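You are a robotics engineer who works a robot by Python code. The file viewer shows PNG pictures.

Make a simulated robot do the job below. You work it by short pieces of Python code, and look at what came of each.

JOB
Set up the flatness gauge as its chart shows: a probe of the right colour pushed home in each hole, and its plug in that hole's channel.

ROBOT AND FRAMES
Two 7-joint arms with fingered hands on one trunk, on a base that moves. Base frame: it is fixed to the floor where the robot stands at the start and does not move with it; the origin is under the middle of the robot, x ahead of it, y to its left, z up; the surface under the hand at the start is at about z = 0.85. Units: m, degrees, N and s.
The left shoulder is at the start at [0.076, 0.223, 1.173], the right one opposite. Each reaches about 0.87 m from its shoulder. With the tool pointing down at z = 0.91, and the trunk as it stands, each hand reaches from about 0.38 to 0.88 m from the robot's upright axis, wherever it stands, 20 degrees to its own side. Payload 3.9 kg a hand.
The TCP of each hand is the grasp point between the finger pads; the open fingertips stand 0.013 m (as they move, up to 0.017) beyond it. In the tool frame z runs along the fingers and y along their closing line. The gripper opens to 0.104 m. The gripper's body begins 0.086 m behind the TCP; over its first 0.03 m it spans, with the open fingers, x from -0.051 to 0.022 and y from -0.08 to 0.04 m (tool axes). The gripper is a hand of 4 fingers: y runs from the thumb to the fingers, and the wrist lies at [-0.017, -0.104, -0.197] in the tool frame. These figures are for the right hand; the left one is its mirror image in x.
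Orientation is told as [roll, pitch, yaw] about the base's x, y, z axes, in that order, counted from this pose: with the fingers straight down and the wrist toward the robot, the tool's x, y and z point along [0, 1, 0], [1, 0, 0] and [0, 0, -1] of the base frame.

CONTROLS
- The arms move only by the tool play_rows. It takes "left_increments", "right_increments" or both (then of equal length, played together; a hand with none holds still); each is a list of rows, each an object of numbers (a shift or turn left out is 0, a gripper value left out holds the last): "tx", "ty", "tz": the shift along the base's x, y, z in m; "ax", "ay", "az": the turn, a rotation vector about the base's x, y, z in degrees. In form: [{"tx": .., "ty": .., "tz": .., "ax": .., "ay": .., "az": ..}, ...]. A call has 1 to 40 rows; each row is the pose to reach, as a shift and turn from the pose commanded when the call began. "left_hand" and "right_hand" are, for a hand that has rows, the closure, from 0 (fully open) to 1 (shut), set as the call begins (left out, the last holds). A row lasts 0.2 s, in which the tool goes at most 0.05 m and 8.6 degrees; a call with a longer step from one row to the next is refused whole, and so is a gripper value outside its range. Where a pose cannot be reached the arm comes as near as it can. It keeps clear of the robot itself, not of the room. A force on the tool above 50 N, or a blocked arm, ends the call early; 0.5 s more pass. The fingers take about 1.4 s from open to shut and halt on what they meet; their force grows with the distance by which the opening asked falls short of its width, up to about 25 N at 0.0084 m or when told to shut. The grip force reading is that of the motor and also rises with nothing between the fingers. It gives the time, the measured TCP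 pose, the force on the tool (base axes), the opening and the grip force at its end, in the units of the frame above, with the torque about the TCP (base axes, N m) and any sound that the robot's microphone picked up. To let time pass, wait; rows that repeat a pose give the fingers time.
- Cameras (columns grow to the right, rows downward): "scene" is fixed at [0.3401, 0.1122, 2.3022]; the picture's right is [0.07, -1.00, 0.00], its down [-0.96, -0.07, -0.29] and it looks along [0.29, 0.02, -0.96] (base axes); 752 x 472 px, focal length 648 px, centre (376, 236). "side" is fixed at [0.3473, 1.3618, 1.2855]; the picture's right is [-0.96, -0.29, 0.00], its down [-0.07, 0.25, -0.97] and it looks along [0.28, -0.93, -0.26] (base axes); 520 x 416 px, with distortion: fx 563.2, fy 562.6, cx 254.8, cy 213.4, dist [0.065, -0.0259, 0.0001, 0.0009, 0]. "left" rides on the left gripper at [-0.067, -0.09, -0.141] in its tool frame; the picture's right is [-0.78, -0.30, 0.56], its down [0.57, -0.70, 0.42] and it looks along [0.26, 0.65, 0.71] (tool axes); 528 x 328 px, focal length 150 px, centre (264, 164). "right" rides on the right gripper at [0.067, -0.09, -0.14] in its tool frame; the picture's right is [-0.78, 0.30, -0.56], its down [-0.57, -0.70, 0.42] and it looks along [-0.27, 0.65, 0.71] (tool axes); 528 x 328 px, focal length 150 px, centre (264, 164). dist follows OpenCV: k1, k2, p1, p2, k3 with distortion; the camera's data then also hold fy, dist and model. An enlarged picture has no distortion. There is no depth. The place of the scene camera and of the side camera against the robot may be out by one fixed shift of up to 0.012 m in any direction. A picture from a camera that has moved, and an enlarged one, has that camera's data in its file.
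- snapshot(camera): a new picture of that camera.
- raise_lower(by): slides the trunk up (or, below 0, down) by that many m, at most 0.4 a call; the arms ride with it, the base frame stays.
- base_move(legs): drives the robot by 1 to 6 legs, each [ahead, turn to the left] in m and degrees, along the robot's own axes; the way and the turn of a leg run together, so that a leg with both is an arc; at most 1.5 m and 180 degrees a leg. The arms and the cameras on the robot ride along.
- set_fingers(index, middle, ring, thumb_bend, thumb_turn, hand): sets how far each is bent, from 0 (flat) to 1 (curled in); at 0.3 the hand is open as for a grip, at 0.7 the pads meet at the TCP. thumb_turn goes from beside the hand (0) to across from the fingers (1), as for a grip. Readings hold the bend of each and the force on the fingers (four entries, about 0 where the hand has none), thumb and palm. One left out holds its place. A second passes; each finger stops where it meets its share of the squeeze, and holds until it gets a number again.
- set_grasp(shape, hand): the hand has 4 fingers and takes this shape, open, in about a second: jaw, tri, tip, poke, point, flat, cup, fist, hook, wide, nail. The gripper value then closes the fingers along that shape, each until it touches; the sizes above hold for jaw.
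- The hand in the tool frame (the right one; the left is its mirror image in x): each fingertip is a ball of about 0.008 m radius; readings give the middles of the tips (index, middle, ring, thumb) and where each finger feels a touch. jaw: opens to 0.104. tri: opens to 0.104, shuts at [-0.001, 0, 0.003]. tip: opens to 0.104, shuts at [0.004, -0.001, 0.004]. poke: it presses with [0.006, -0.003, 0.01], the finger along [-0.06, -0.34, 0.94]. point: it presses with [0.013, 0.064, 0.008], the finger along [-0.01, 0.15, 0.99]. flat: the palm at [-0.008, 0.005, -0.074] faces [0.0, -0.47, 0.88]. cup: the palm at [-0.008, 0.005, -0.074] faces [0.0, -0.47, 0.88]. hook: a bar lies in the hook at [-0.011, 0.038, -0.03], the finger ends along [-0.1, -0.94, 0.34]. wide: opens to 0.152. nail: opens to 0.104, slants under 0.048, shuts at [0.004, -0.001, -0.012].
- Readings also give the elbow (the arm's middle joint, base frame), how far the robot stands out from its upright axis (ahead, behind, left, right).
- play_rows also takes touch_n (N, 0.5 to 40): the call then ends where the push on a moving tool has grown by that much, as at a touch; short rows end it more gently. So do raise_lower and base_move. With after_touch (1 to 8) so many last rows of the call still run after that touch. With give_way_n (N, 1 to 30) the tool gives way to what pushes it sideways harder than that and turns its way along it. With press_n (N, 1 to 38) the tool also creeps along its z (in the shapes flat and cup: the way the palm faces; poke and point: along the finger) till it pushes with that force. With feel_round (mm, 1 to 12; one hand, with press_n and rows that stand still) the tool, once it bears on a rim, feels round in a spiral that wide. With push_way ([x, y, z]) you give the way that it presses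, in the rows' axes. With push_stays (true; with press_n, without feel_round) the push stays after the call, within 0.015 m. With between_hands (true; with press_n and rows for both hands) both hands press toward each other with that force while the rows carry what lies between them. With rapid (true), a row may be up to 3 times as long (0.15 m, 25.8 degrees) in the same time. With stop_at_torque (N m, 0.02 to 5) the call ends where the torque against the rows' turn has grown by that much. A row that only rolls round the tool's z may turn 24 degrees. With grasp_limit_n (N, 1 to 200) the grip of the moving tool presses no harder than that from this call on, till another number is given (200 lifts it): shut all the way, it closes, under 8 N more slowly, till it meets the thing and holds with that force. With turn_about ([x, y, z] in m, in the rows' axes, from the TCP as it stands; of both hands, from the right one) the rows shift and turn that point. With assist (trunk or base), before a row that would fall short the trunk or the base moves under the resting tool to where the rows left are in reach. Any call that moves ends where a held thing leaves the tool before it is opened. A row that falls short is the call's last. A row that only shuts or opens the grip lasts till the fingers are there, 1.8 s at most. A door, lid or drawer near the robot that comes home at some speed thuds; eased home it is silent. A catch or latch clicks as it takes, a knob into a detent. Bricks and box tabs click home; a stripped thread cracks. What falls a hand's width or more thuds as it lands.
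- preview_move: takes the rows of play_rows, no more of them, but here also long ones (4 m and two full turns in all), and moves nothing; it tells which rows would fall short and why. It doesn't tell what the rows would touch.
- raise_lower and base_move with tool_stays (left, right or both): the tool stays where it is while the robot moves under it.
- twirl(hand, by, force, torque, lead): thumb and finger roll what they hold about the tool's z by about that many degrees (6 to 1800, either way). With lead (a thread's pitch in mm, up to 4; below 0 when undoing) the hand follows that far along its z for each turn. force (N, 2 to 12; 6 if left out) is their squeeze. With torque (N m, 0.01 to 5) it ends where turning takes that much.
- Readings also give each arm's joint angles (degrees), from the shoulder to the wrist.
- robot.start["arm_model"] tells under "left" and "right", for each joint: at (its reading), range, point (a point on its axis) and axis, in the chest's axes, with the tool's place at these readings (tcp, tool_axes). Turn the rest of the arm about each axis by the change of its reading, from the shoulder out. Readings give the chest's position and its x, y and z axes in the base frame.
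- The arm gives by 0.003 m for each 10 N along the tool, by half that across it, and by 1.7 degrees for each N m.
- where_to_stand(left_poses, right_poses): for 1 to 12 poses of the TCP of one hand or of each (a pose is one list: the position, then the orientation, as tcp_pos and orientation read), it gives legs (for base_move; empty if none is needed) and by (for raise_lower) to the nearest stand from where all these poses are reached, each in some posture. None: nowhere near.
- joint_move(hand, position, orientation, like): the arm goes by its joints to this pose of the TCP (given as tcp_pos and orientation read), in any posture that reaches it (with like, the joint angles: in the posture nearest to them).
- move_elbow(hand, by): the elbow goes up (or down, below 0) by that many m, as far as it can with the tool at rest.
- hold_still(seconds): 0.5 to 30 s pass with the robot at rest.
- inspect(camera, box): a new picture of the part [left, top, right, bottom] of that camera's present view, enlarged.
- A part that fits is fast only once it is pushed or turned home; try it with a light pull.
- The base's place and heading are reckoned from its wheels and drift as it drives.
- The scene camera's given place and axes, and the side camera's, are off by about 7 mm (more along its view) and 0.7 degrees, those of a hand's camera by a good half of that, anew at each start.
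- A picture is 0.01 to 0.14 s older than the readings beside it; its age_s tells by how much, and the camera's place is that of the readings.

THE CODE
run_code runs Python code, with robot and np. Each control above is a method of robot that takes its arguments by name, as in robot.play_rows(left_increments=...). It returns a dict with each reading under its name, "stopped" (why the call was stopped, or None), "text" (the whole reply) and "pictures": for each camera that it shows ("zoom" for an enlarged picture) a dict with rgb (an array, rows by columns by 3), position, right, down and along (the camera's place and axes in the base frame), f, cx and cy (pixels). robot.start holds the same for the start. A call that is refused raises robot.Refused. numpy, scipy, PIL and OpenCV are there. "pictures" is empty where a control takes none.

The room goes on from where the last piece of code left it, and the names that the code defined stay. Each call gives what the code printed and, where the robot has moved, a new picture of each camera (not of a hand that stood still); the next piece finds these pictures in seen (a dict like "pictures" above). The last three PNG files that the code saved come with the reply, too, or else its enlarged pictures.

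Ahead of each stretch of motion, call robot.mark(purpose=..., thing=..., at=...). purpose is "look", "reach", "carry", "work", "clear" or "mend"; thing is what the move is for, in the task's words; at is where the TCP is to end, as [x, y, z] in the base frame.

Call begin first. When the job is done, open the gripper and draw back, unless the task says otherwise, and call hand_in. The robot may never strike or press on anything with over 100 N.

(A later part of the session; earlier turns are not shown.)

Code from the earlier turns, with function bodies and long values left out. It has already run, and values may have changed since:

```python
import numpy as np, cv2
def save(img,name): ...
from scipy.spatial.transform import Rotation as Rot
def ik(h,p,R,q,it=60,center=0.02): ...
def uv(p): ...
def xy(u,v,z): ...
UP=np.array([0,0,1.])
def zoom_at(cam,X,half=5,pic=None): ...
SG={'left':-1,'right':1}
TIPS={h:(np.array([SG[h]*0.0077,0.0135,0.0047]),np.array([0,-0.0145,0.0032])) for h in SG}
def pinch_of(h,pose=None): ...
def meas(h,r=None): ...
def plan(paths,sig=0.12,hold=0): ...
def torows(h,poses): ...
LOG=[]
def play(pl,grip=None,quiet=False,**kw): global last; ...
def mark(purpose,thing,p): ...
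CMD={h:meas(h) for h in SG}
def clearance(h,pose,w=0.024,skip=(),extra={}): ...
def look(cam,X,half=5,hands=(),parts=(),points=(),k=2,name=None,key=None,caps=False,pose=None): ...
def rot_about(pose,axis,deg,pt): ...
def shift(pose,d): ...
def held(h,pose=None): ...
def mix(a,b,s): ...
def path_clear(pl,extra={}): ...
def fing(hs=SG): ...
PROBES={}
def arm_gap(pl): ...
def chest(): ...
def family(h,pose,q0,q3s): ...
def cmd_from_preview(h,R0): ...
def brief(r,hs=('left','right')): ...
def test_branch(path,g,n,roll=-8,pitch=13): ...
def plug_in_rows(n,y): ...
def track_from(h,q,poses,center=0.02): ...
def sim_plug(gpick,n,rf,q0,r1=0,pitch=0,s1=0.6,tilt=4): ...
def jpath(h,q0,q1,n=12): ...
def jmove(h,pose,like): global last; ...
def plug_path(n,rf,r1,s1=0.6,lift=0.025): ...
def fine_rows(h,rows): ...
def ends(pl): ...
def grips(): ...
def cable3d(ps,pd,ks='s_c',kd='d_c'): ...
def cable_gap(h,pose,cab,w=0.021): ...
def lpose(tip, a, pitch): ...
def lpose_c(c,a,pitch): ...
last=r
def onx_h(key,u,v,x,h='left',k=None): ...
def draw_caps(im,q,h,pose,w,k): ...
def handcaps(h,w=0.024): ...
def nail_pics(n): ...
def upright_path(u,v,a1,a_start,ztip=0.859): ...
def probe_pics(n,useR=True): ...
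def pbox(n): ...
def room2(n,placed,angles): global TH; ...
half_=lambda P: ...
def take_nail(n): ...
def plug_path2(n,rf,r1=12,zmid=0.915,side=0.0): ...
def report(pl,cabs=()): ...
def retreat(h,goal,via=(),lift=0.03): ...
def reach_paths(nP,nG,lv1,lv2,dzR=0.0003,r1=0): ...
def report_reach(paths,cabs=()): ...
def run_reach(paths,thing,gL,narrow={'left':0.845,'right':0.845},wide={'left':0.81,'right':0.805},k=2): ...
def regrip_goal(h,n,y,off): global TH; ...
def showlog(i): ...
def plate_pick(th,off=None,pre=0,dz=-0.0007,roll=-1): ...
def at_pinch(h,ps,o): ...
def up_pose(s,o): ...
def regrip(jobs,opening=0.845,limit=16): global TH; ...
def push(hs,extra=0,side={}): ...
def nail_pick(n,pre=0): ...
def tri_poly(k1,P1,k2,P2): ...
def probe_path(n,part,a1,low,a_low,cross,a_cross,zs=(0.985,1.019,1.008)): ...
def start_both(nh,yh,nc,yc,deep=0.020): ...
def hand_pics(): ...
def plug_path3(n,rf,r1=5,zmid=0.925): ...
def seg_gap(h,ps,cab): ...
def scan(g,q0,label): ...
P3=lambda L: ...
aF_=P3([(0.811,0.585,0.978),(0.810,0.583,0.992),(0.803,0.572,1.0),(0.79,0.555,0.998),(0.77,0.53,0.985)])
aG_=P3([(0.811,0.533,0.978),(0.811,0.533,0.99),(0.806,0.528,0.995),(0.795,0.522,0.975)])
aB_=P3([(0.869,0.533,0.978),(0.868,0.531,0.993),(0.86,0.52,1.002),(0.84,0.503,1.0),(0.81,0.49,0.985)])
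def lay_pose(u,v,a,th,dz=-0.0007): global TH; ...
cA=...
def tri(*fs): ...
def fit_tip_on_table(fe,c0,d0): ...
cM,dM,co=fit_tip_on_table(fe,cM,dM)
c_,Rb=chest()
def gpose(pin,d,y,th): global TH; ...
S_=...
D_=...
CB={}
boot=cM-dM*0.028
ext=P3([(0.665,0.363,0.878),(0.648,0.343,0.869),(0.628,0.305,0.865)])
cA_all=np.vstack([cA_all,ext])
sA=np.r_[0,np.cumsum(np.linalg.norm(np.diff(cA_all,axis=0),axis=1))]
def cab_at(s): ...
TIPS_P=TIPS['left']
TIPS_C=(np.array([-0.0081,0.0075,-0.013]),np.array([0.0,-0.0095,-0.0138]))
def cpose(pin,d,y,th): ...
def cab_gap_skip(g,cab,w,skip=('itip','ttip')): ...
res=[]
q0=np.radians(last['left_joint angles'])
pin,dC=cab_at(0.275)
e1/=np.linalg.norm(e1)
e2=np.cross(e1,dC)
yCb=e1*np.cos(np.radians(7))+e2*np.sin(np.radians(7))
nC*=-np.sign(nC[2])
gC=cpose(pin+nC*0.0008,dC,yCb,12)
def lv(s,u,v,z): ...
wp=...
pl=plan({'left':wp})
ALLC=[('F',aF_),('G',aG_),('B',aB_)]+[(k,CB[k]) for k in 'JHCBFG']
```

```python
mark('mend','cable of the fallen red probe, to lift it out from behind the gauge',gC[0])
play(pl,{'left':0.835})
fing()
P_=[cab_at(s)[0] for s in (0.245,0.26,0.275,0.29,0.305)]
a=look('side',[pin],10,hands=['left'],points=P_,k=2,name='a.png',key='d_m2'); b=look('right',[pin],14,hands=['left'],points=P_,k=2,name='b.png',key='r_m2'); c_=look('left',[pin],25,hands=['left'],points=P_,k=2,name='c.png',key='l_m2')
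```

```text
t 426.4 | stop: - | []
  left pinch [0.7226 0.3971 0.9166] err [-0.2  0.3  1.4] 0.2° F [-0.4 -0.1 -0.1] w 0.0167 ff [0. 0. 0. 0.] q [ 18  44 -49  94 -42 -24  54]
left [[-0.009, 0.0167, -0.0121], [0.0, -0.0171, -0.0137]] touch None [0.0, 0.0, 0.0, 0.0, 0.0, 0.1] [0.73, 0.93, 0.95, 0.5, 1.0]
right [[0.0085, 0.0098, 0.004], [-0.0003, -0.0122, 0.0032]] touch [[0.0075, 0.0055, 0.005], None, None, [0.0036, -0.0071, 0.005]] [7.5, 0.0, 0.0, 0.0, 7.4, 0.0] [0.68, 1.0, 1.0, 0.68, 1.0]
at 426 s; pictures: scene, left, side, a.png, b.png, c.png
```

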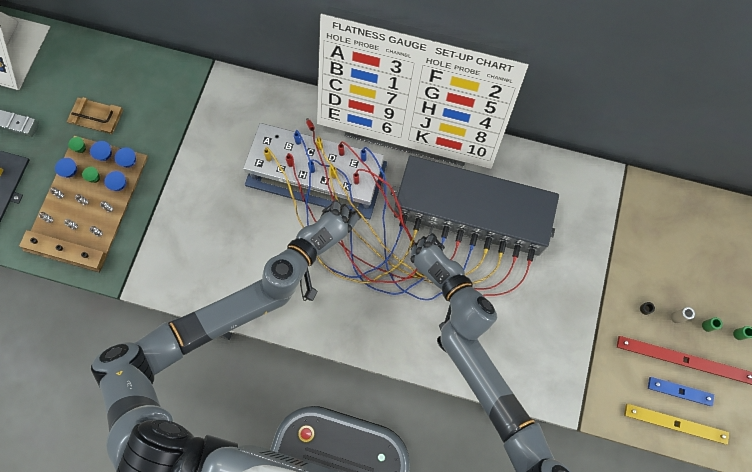

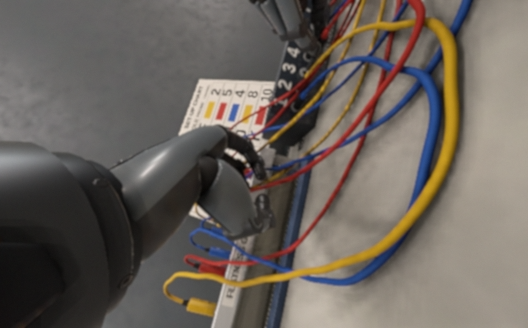

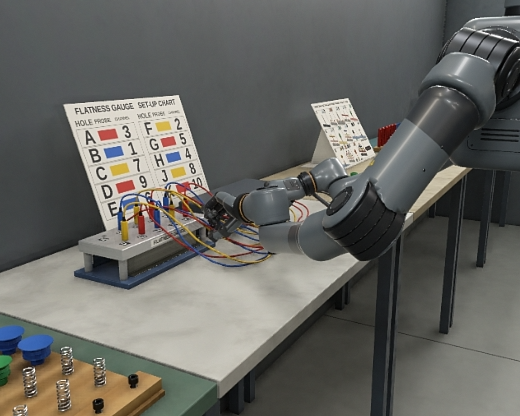

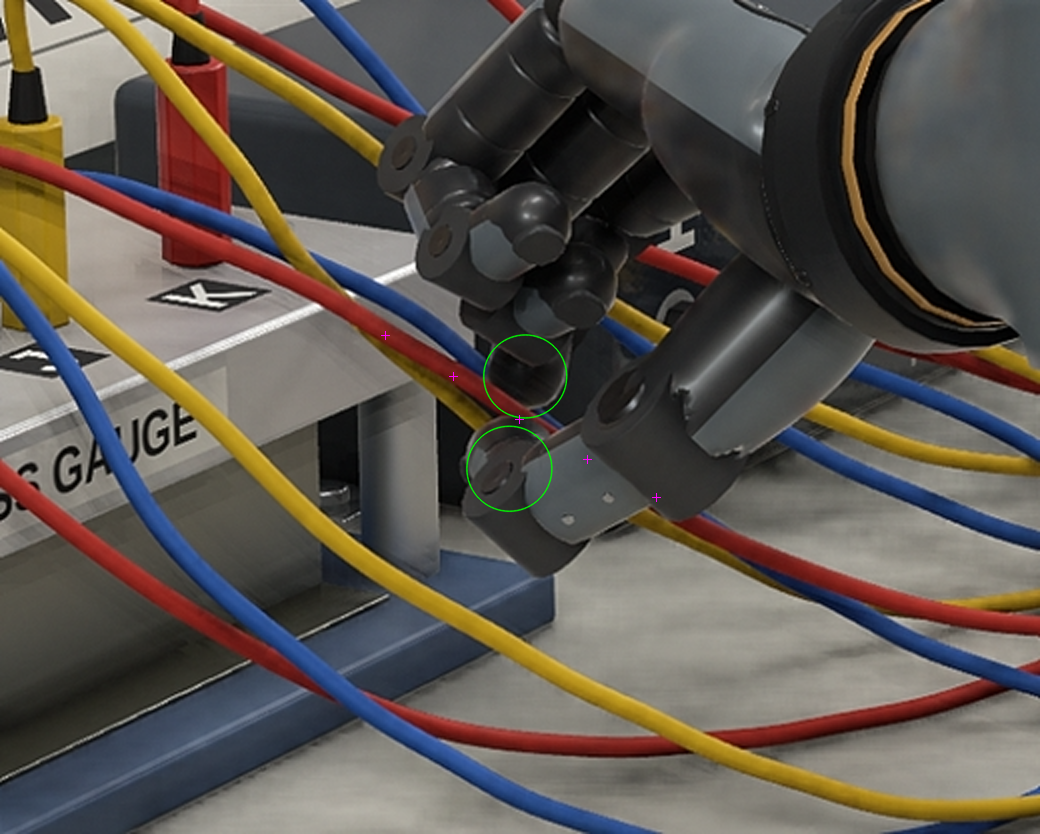

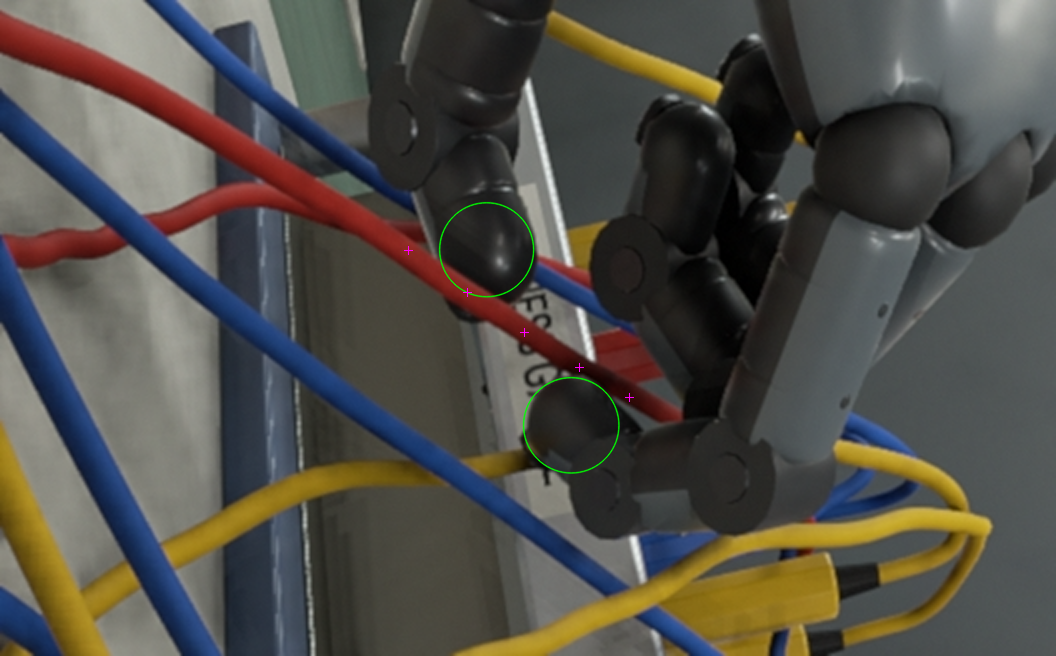

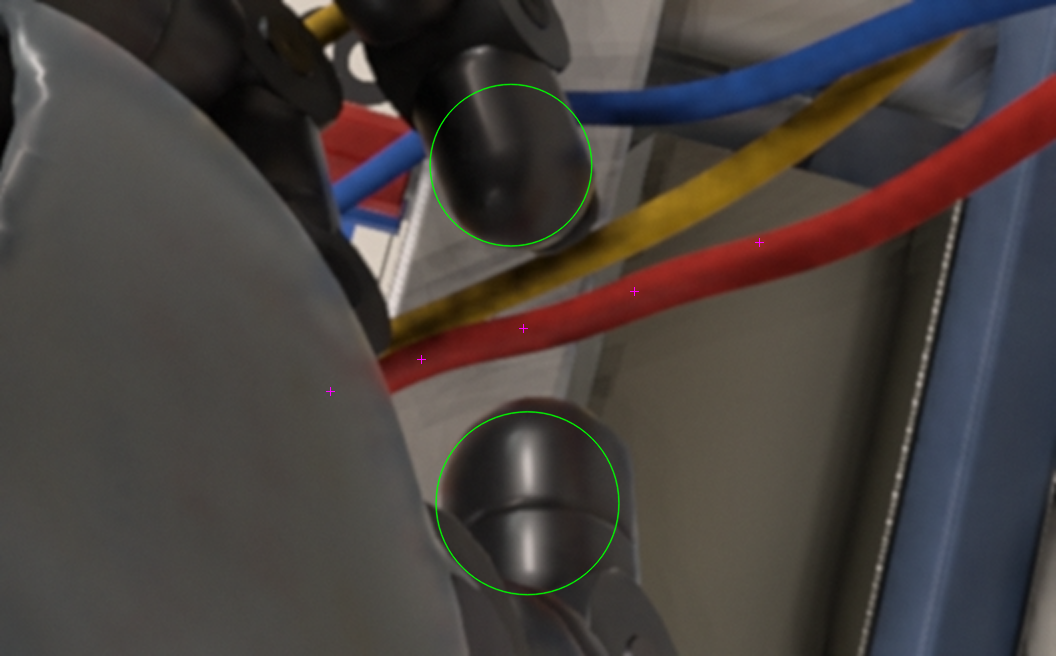

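```python
g_=shift(gC,nC*0.002)
play({'left':[g_]*5},{'left':1.0},grasp_limit_n=12)
fing(); showlog(len(LOG)-1)
a=look('side',[pin],6,points=P_,k=2,name='a.png',key='d_m2'); b=look('right',[pin],10,hands=['left'],points=P_,k=2,name='b.png',key='r_m2'); c_=look('left',[pin],16,hands=['left'],points=P_,k=2,name='c.png',key='l_m2')
```

```text
t 427.8 | stop: - | []
  left pinch [0.7241 0.3963 0.9143] err [ 0.2 -0.7  0.8] 0.2° F [-0.2 -0.1 -1. ] w 0.0 ff [0.  0.1 0.  0. ] q [ 18  43 -49  93 -42 -23  54]
left [[-0.0067, 0.004, -0.0115], [-0.0007, -0.0104, -0.0127]] touch None [0.0, 0.1, 0.0, 0.0, 0.0, 0.0] [0.76, 0.94, 0.96, 0.52, 1.0]
right [[0.0085, 0.0098, 0.004], [-0.0003, -0.0122, 0.0032]] touch [[0.0069, 0.0045, 0.0054], None, None, [0.0033, -0.0074, 0.005]] [7.5, 0.1, 0.0, 0.1, 7.5, 0.0] [0.68, 1.0, 1.0, 0.68, 1.0]
153 t 427.8 pinch [0.7241 0.3963 0.9143] w 0.0 ff 0.0 0.0 F [ 0.1 -0.1 -0.1] touch None tips [-0.0067, 0.004, -0.0115] [-0.0007, -0.0104, -0.0127]
at 428 s; pictures: scene, left, side, a.png, b.png, c.png
```

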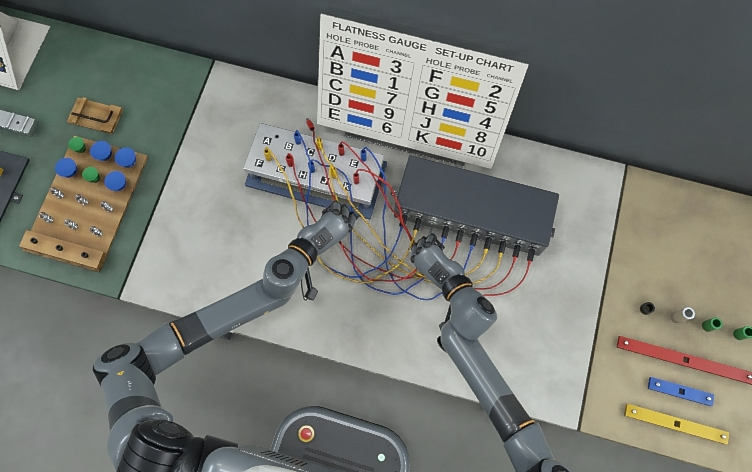

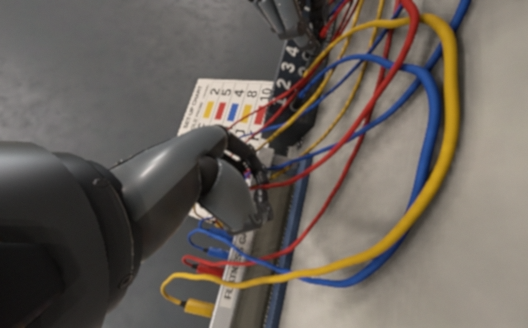

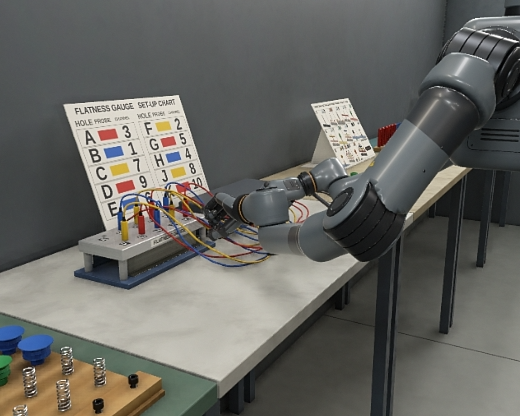

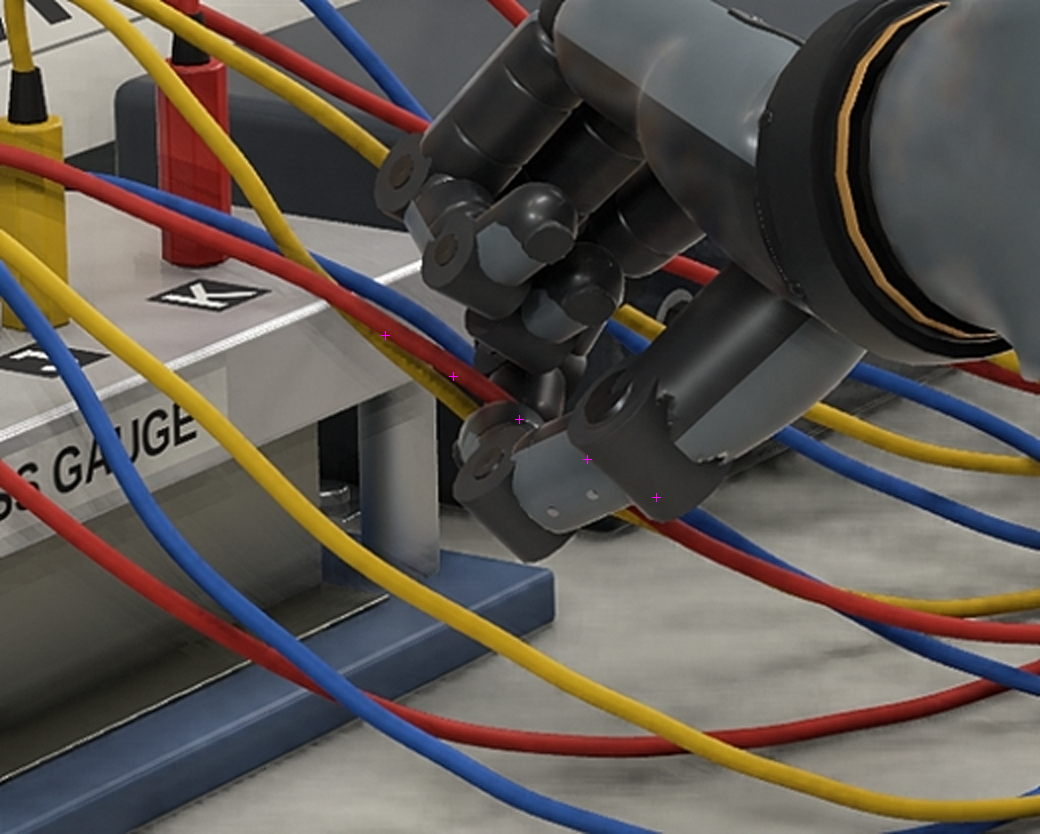

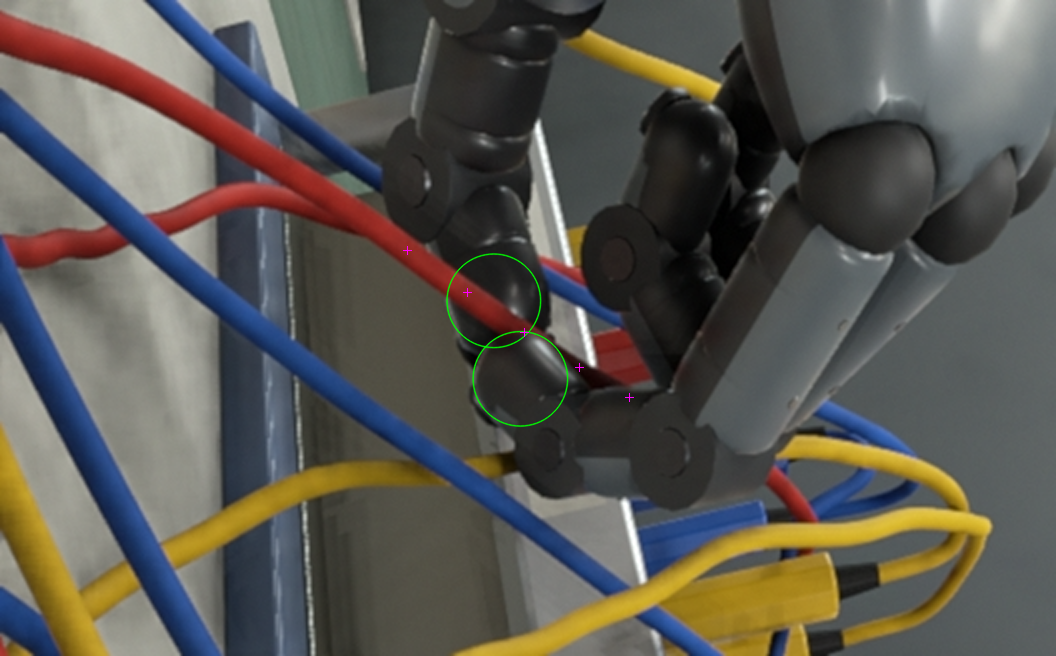

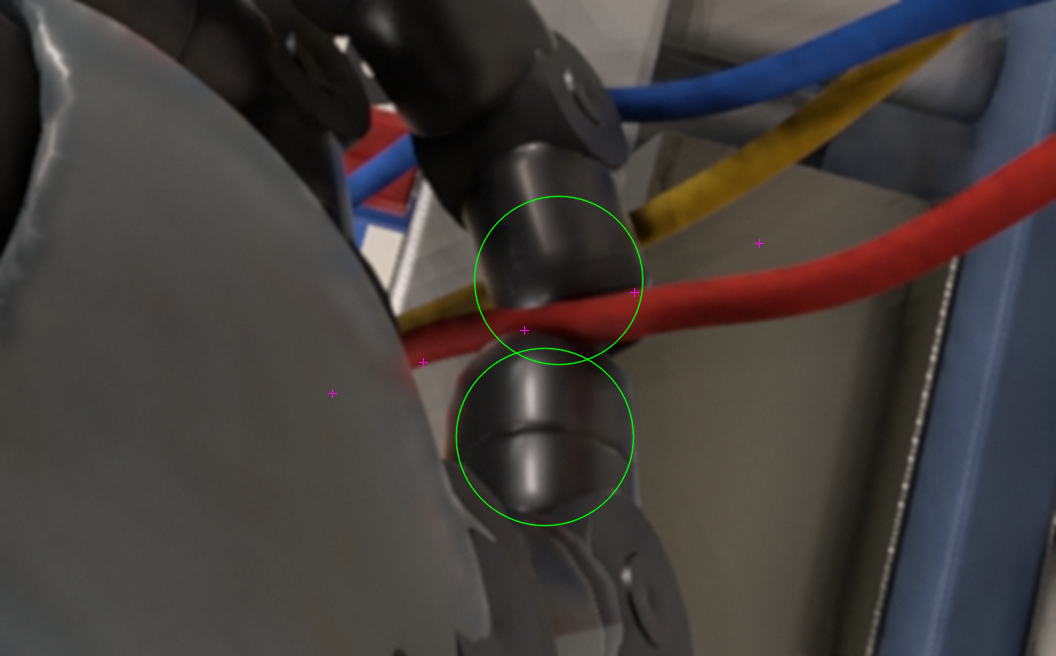

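```python
print('\n'.join(l for l in last['text'].split('\n') if l.startswith('left')))
o_=pinch_of('left',meas('left'))[0]
for cam,nm,hf in (('right','b.png',5),('left','c.png',8),('scene','a.png',3)):
    z=zoom_at(cam,[o_],hf,seen[cam] if cam=='scene' else None); im=np.clip(z['rgb'].astype(float)*1.8,0,255).astype(np.uint8); save(cv2.resize(im,None,fx=1.6,fy=1.6,interpolation=cv2.INTER_CUBIC),nm)
```

```text
left_tcp_pos: [0.8051, 0.2288, 0.9084]
left_orientation: [40.7, -25.5, -64.4]
left_wrist_force: [-0.2, -0.1, -1.0]
left_mean force: [0.04, -0.16, -0.13]
left_wrist_torque: [0.01, 0.01, 0.02]
left_grip_width: 0.0
left_finger_force: 12.0
left_shape: nail
left_bend: [0.76, 0.94, 0.96, 0.52, 1.0]
left_finger forces: [0.0, 0.1, 0.0, 0.0, 0.0, 0.0]
left_fingertips: [[-0.0067, 0.004, -0.0115], [0.01, -0.0042, -0.047], [0.0302, -0.0066, -0.0544], [-0.0007, -0.0104, -0.0127]]
left_joint angles: [17.5, 43.3, -48.7, 92.7, -42.3, -23.2, 54.3]
left_elbow: [0.4177, 0.5893, 1.0676]
left joints allow a turn about the tool's z of: [90.0, -100.0]
at 428 s; pictures: b.png, c.png, a.png
```

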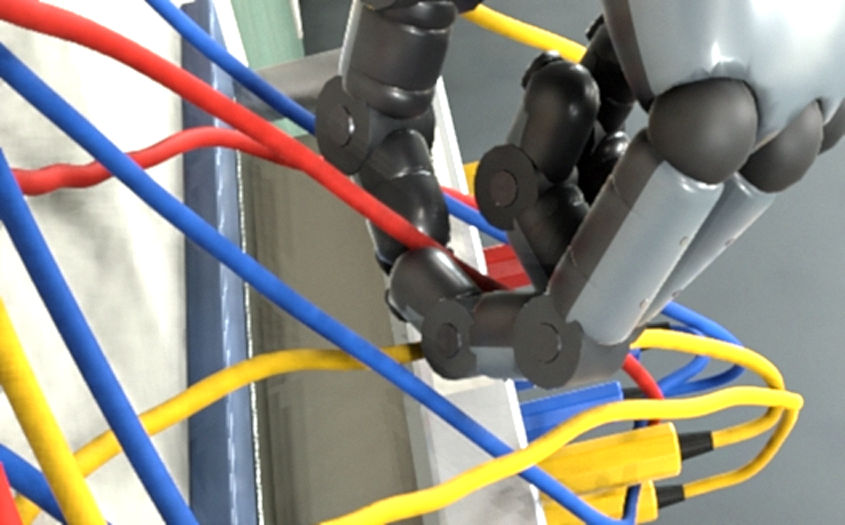

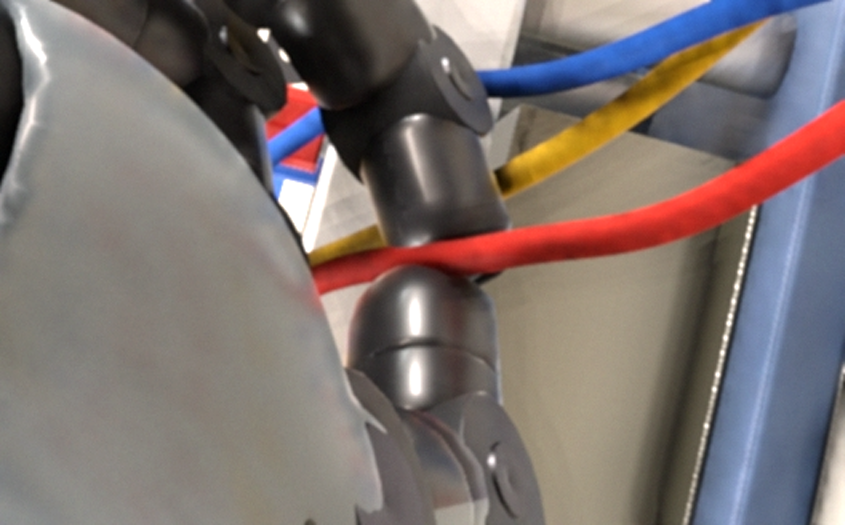

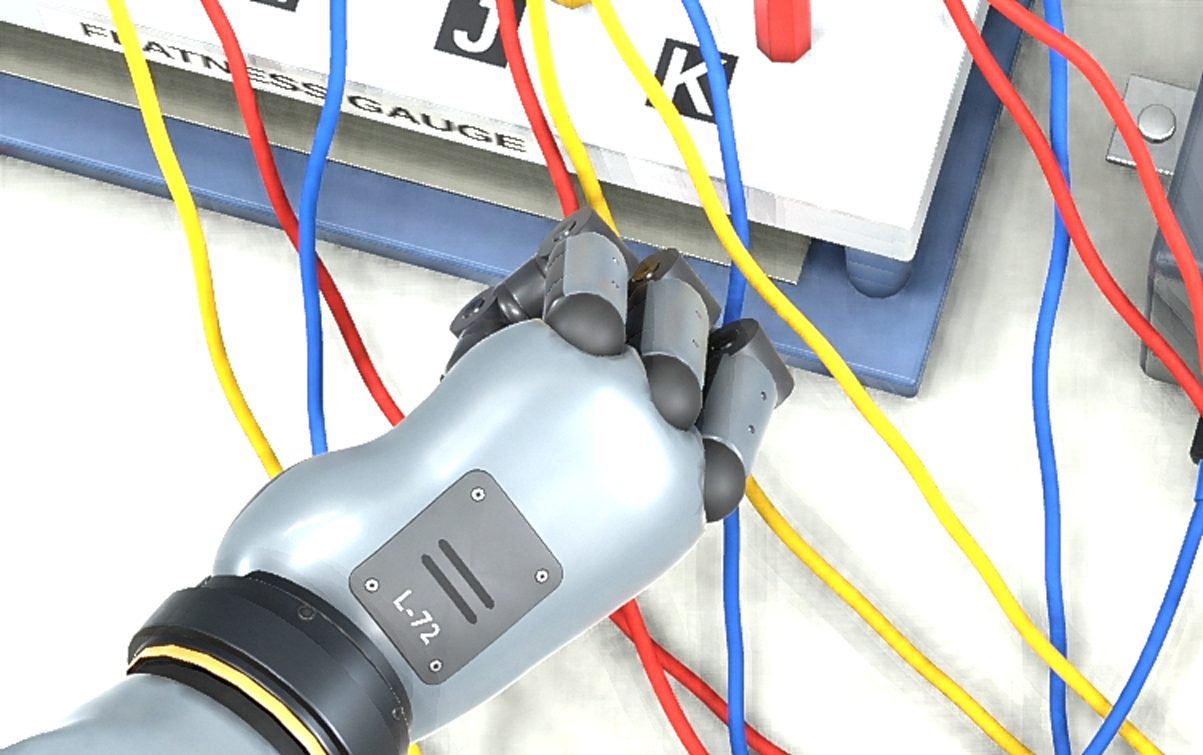

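```python
L0=CMD['left']; R0=CMD['right']; R_home=R0
def lp(u,v,z,pit,yaw): 
    ps=rot_about(L0,yCb,-pit,pinch_of('left',L0)[0]); ps=rot_about(ps,UP,yaw,pinch_of('left',L0)[0]); return at_pinch('left',ps,xy(u,v,z))
print('finger dir',uv(L0[1][:,2]),uv(lp(0.8,0.5,1.1,15,8)[1][:,2]))
def rp(u,v,z,yaw=0,pit=0):
    ps=rot_about(R0,UP,yaw,pinch_of('right',R0)[0]); return at_pinch('right',ps,xy(u,v,z))
wL=[lp(0.715,0.396,0.955,0,0)+(0.07,),lp(0.765,0.437,1.05,6,3)+(0.11,),lp(0.83,0.49,1.115,12,6)+(0.11,),lp(0.882,0.53,1.135,15,8)+(0.09,)]
wR=[rp(0.70,0.19,0.93)+(0.07,),rp(0.715,0.255,1.01,-4)+(0.11,),rp(0.755,0.32,1.07,-8)+(0.11,),rp(0.785,0.365,1.10,-10)+(0.09,)]
pl=plan({'left':wL,'right':wR})
def chk(pl):
    path_clear(pl,PROBES); tr=arm_gap(pl)
    for h in pl: print(h,np.round(track_from(h,last[h+'_joint angles'],fine_rows(h,pl[h]),0.0)[::-8][::-1]).astype(int).tolist())
    rows=len(next(iter(pl.values()))); P={h:pl.get(h,[CMD[h]]*rows) for h in SG}
    print('slack dist',[round(float(np.linalg.norm(pinch_of('left',a)[0]-(held('right',b)[1]-held('right',b)[2]*0.023))),2) for a,b in zip(P['left'][::2],P['right'][::2])])
    def pts_(h,ps): 
        return [(ps[0]+(a+np.linspace(0,1,4)[:,None]*(b-a))@ps[1].T,r) for n,a,b,r in handcaps(h,0.01)]
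    print('hand gap',[round(min(np.linalg.norm(X[:,None]-Y[None],axis=2).min()-r1-r2 for X,r1 in pts_('left',a) for Y,r2 in pts_('right',b)),2) for a,b in zip(P['left'][::3],P['right'][::3])])
    print(robot.preview_move(**{h+'_increments':torows(h,pl[h]) for h in pl})['text'].split('\n')[0])
chk(pl)
E_=xy(0.891,0.502,0.932); print([round(float(np.linalg.norm(pinch_of('left',a)[0]-E_)),3) for a in pl['left'][::2]])
print(uv(pinch_of('left',L0)[0]),uv(pinch_of('right',R0)[0]))
```

```text
finger dir [ 0.7147  0.1511 -0.6829] [ 0.5168  0.136  -0.8452]
left 20 rows; least clearance {}
right 20 rows; least clearance {'rl4': (4, 'ttip', 0), 'rl2': (9, 'itip', 0), 'tip-box': (6, '', 0)}
axis gap between arms min 0.200 at row 15 {'left': 'err 0.0000 margin 37', 'right': 'err 0.0000 margin 35'}
left [[20, 49, -51, 100, -34, -28, 51, 0], [31, 60, -55, 106, -12, -32, 46, 0], [45, 67, -59, 104, 12, -30, 39, 0], [61, 69, -67, 94, 37, -26, 27, 0], [69, 67, -73, 84, 54, -23, 15, 0]]
right [[21, 47, -52, 101, 4, -7, 3, 0], [26, 45, -52, 107, 4, -20, 6, 0], [35, 37, -53, 107, 5, -33, 8, 0], [45, 28, -53, 99, 6, -40, 9, 0], [51, 22, -54, 91, 6, -42, 10, 0]]
slack dist [0.21, 0.21, 0.21, 0.21, 0.2, 0.2, 0.2, 0.2, 0.2, 0.2]
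hand gap [np.float64(0.13), np.float64(0.13), np.float64(0.13), np.float64(0.12), np.float64(0.12), np.float64(0.1), np.float64(0.09)]
every row is in reach
[0.198, 0.202, 0.201, 0.188, 0.183, 0.181, 0.183, 0.192, 0.197, 0.204]
[0.7239 0.397  0.9135] [0.7242 0.1863 0.8924]
at 428 s; pictures: scene, side
```

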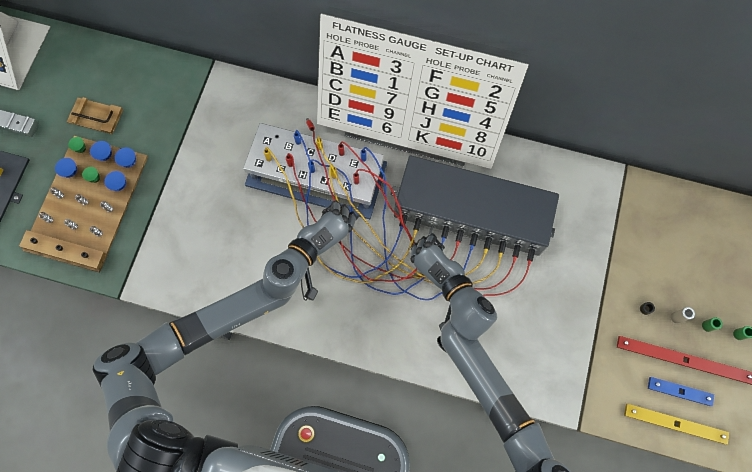

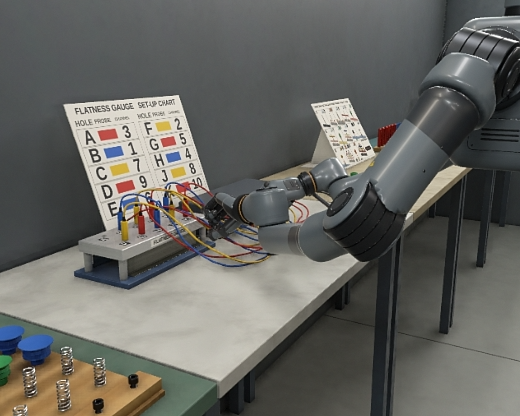

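```python
import inspect as _ins
print(wL); print(wR)
chk(pl)
```

```text
[(array([0.7962, 0.2305, 0.9491]), array([[ 0.561 ,  0.3895,  0.7305],
       [ 0.5792, -0.8151, -0.0103],
       [ 0.5914,  0.4289, -0.6829]]), 0.07), (array([0.8532, 0.2598, 1.0429]), array([[ 0.5935,  0.4653,  0.6567],
       [ 0.6129, -0.7901,  0.0059],
       [ 0.5216,  0.399 , -0.7541]]), 0.11), (array([0.9275, 0.2974, 1.1068]), array([[ 0.6165,  0.5364,  0.5764],
       [ 0.6491, -0.7606,  0.0136],
       [ 0.4457,  0.3657, -0.8171]]), 0.11), (array([0.9865, 0.3251, 1.1263]), array([[ 0.6184,  0.5764,  0.5341],
       [ 0.6731, -0.7393,  0.0186],
       [ 0.4056,  0.348 , -0.8452]]), 0.09)]
[(array([0.7241, 0.0293, 0.9353]), array([[-0.5492,  0.3987,  0.7344],
       [ 0.5552,  0.8309, -0.0359],
       [-0.6245,  0.3881, -0.6778]]), 0.07), (array([0.7529, 0.0894, 1.0153]), array([[-0.5092,  0.4557,  0.7301],
       [ 0.5922,  0.8011, -0.087 ],
       [-0.6245,  0.3881, -0.6778]]), 0.11), (array([0.8062, 0.1441, 1.0753]), array([[-0.4666,  0.5105,  0.7223],
       [ 0.6263,  0.7673, -0.1377],
       [-0.6245,  0.3881, -0.6778]]), 0.11), (array([0.8453, 0.1814, 1.1053]), array([[-0.4445,  0.537 ,  0.717 ],
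       [ 0.6422,  0.7491, -0.1629],
       [-0.6245,  0.3881, -0.6778]]), 0.09)]
left 20 rows; least clearance {}
right 20 rows; least clearance {'rl4': (4, 'ttip', 0), 'rl2': (9, 'itip', 0), 'tip-box': (6, '', 0)}
axis gap between arms min 0.200 at row 15 {'left': 'err 0.0000 margin 37', 'right': 'err 0.0000 margin 35'}
left [[20, 49, -51, 100, -34, -28, 51, 0], [31, 60, -55, 106, -12, -32, 46, 0], [45, 67, -59, 104, 12, -30, 39, 0], [61, 69, -67, 94, 37, -26, 27, 0], [69, 67, -73, 84, 54, -23, 15, 0]]
right [[21, 47, -52, 101, 4, -7, 3, 0], [26, 45, -52, 107, 4, -20, 6, 0], [35, 37, -53, 107, 5, -33, 8, 0], [45, 28, -53, 99, 6, -40, 9, 0], [51, 22, -54, 91, 6, -42, 10, 0]]
slack dist [0.21, 0.21, 0.21, 0.21, 0.2, 0.2, 0.2, 0.2, 0.2, 0.2]
hand gap [np.float64(0.13), np.float64(0.13), np.float64(0.13), np.float64(0.12), np.float64(0.12), np.float64(0.1), np.float64(0.09)]
every row is in reach
at 428 s; pictures: scene, side
```

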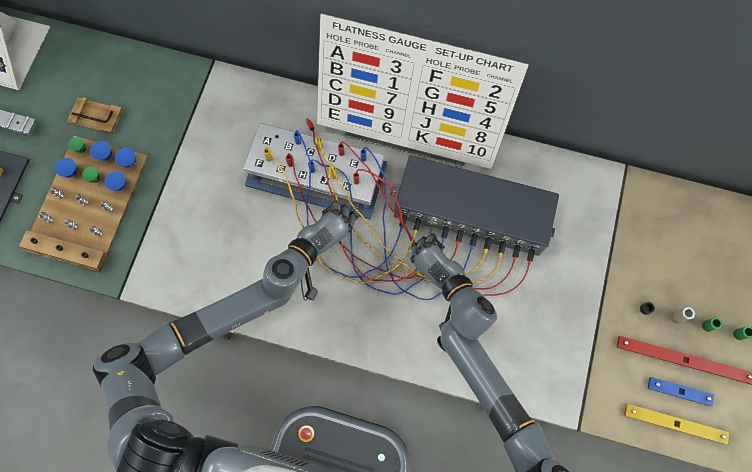

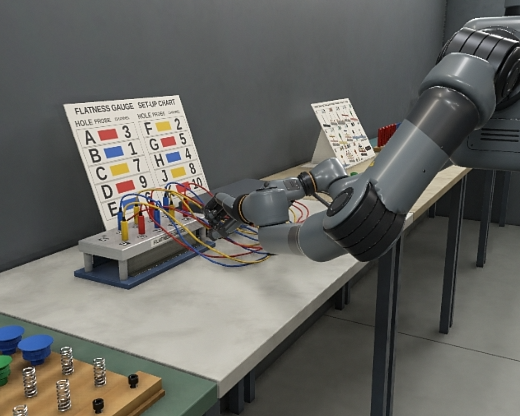

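```python
X=pinch_of('left',CMD['left'])[0]
im1=look('scene',X,45,k=1,name='a.png')
im2=look('side',X,50,k=1,name='b.png')
hand_pics()
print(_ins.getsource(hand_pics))
```

```text
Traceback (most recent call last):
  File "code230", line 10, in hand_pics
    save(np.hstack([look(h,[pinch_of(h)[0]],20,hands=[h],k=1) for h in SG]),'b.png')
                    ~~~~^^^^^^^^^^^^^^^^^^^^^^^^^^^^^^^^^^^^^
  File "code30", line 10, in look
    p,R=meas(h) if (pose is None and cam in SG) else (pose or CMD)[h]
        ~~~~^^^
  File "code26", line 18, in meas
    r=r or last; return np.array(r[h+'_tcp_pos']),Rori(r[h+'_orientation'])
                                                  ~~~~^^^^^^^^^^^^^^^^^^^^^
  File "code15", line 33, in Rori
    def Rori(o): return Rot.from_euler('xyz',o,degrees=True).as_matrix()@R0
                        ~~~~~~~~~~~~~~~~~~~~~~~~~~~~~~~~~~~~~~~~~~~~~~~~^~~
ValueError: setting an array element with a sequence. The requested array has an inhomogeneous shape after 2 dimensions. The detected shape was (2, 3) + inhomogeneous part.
at 428 s; pictures: a.png, b.png
```

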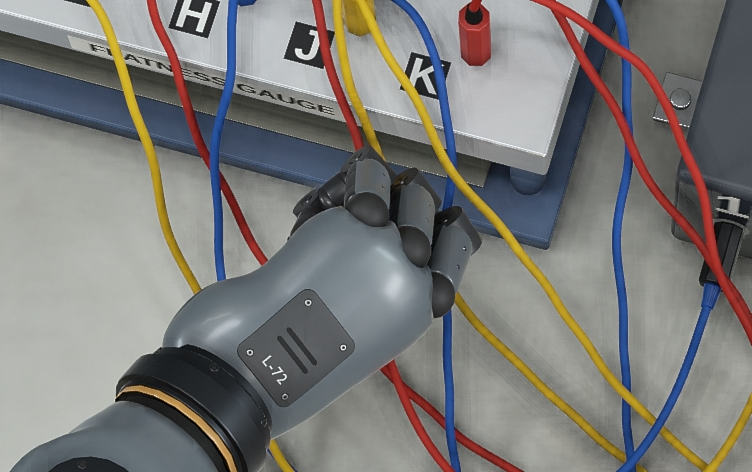

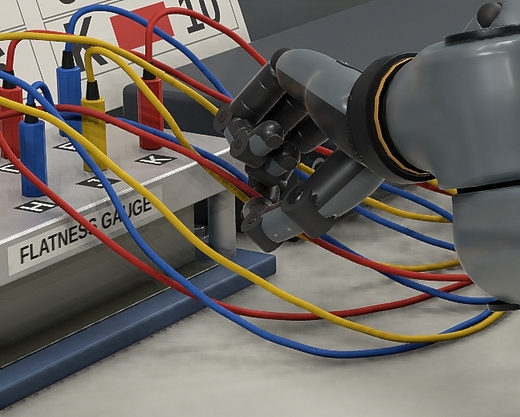

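```python
Rr0=R0
R0=np.array([[0,1,0],[1,0,0],[0,0,-1]],float).T
def rp(u,v,z,yaw=0,pit=0):
    ps=rot_about(Rr0,UP,yaw,pinch_of('right',Rr0)[0]); return at_pinch('right',ps,xy(u,v,z))
for h in SG:
    m=meas(h); print(h,np.round((m[0]-CMD[h][0])*1000,2),np.round(np.degrees(Rot.from_matrix(m[1]@CMD[h][1].T).as_rotvec()),2))
import re
# other names that helpers use and that I might have overwritten
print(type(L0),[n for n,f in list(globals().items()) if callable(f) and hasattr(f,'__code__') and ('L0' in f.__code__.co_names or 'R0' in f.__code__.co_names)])
hand_pics()
```

```text
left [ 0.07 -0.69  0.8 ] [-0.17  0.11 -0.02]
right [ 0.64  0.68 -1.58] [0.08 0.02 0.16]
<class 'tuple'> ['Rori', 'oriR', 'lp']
at 428 s; pictures: b.png
```

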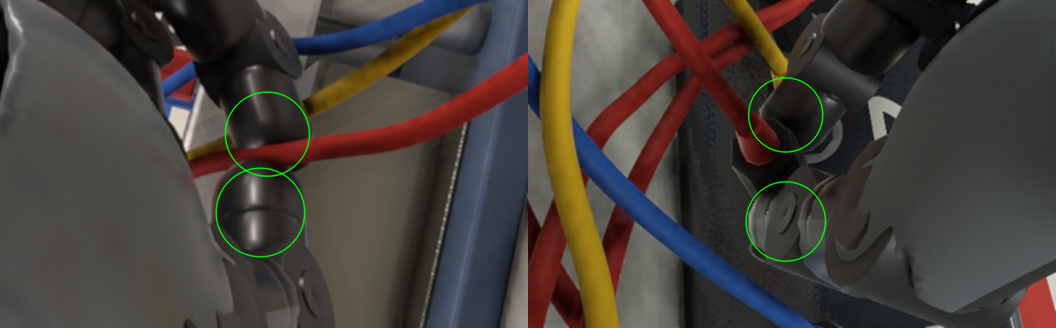

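```python
pl=plan({'left':wL,'right':wR})
mark('mend','red probe for hole A, lifted by its cable',pl['left'][-1][0])
r=play(pl); grips()
X=xy(0.90,0.53,1.02)
look('side',X,170,k=2,name='a.png',key='sA'); look('scene',X,130,k=1,name='b.png')
```

```text
t 432.6 | stop: - | []
  left pinch [0.8824 0.5299 1.1354] err [ 0.4 -0.1  0.4] 0.4° F [ 0.1  0.6 -0.3] w 0.0 ff [0.  0.  0.  0.1] q [ 72  68 -76  84  56 -22  15]
  right pinch [0.7853 0.3665 1.0994] err [ 0.2  1.5 -0.6] 0.2° F [ 0.2 -0.6 -0.6] w 0.01 ff [3.9 0.  0.1 3.7] q [ 51  22 -53  91   6 -42  10]
right w 0.01 [3.9 3.7] contacts d,y,n [-0.9  6.6 -1.7] [-0.1 -6.9 -2.5]
at 433 s; pictures: scene, right, left, side, a.png, b.png
```

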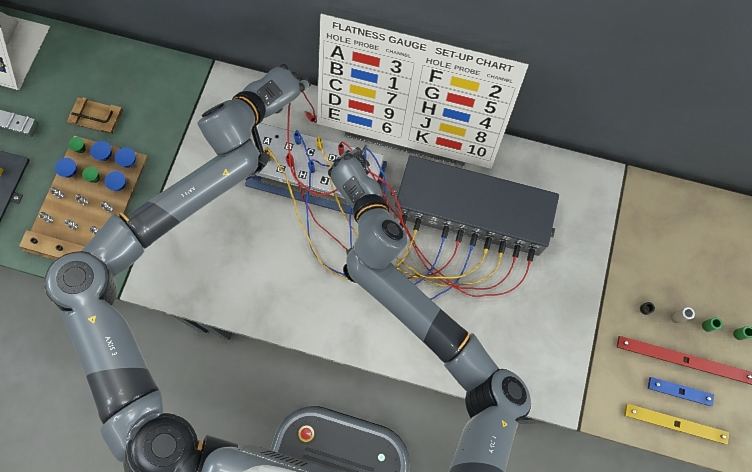

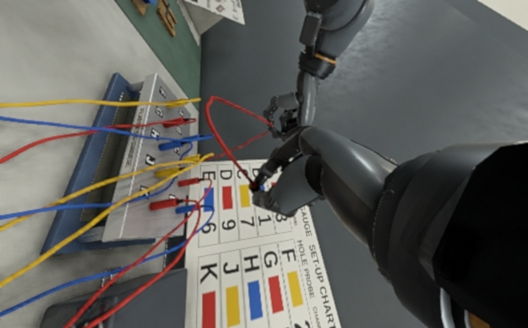

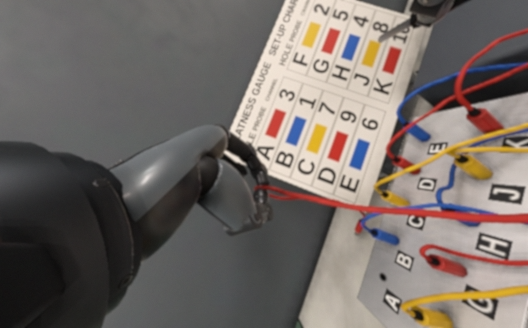

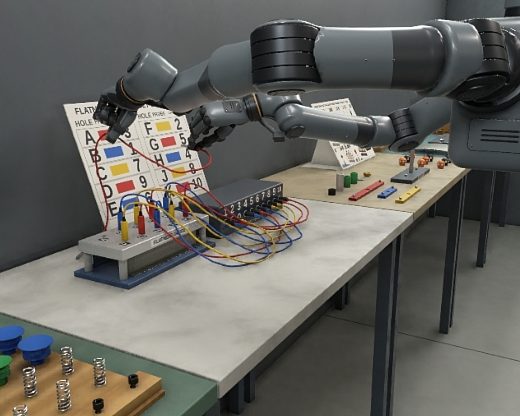

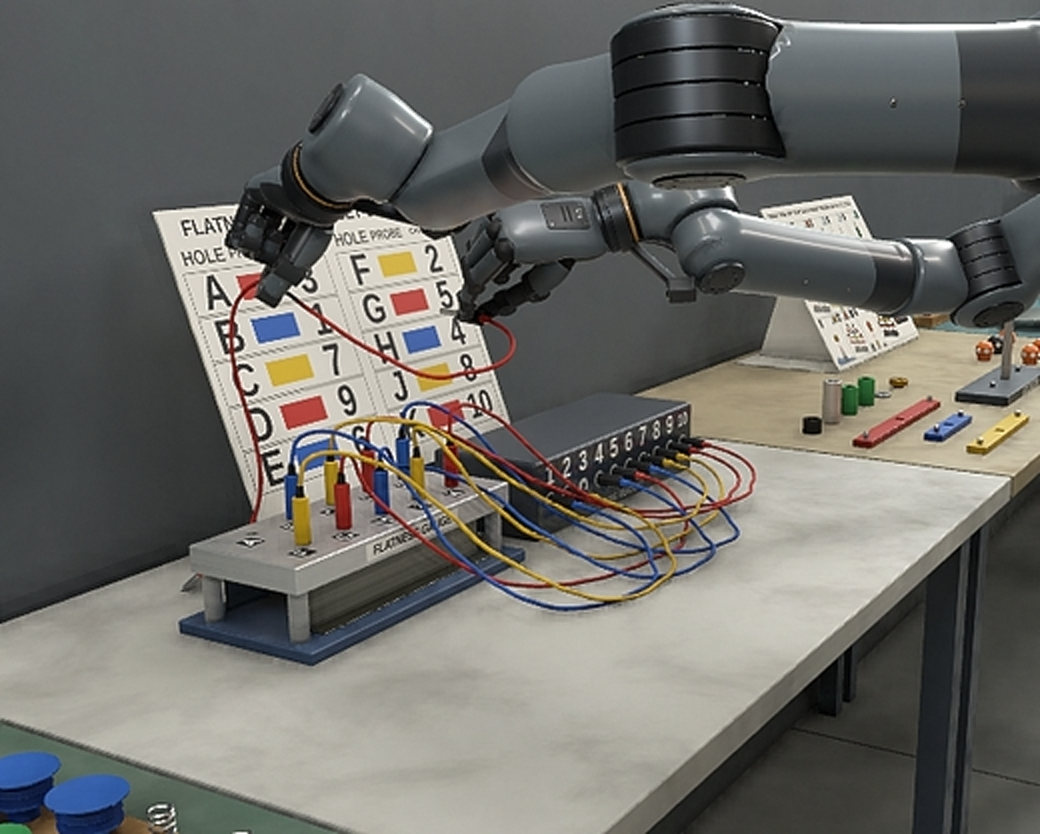

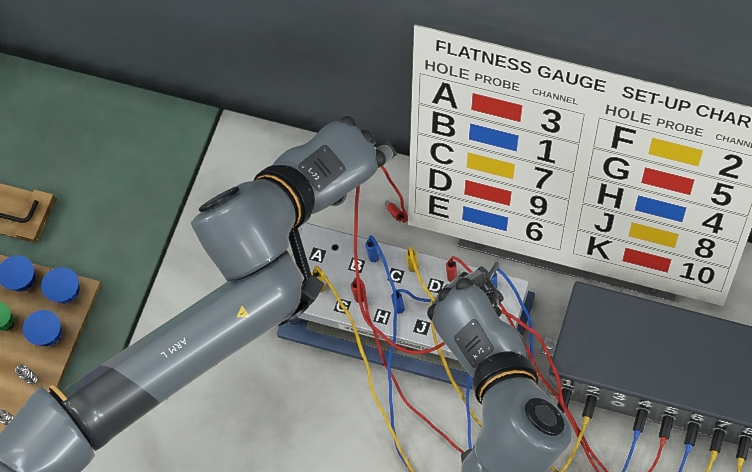

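```python
wL=[(*lp(0.89,0.545,1.205,15,8),0.05)]; wR=[(*rp(0.79,0.385,1.17,wRyaw if 'wRyaw' in globals() else 0),0.05)]
wR=[(*at_pinch('right',CMD['right'],xy(0.79,0.385,1.17)),0.05)]
print(np.round(np.degrees(Rot.from_matrix(wL[0][1]@CMD['left'][1].T).as_rotvec()),1))
pl=plan({'left':wL,'right':wR}); chk(pl)
look('left',[pinch_of('left')[0]],30,hands=['left'],k=2,name='c.png');
```

```text
[-0. -0. -0.]
left 10 rows; least clearance {}
right 10 rows; least clearance {}
axis gap between arms min 0.197 at row 9 {'left': 'err 0.0000 margin 60', 'right': 'err 0.0000 margin 45'}
left [[72, 68, -76, 84, 56, -23, 15, 0], [77, 69, -77, 83, 65, -25, 8, 0], [80, 70, -77, 82, 72, -27, 3, 0]]
right [[52, 22, -53, 92, 7, -44, 9, 0], [57, 21, -52, 92, 11, -47, 8, 0], [60, 21, -51, 91, 14, -49, 8, 0]]
slack dist [0.2, 0.2, 0.2, 0.2, 0.2]
hand gap [np.float64(0.09), np.float64(0.09), np.float64(0.09), np.float64(0.09)]
every row is in reach
at 433 s; pictures: scene, side, c.png
```

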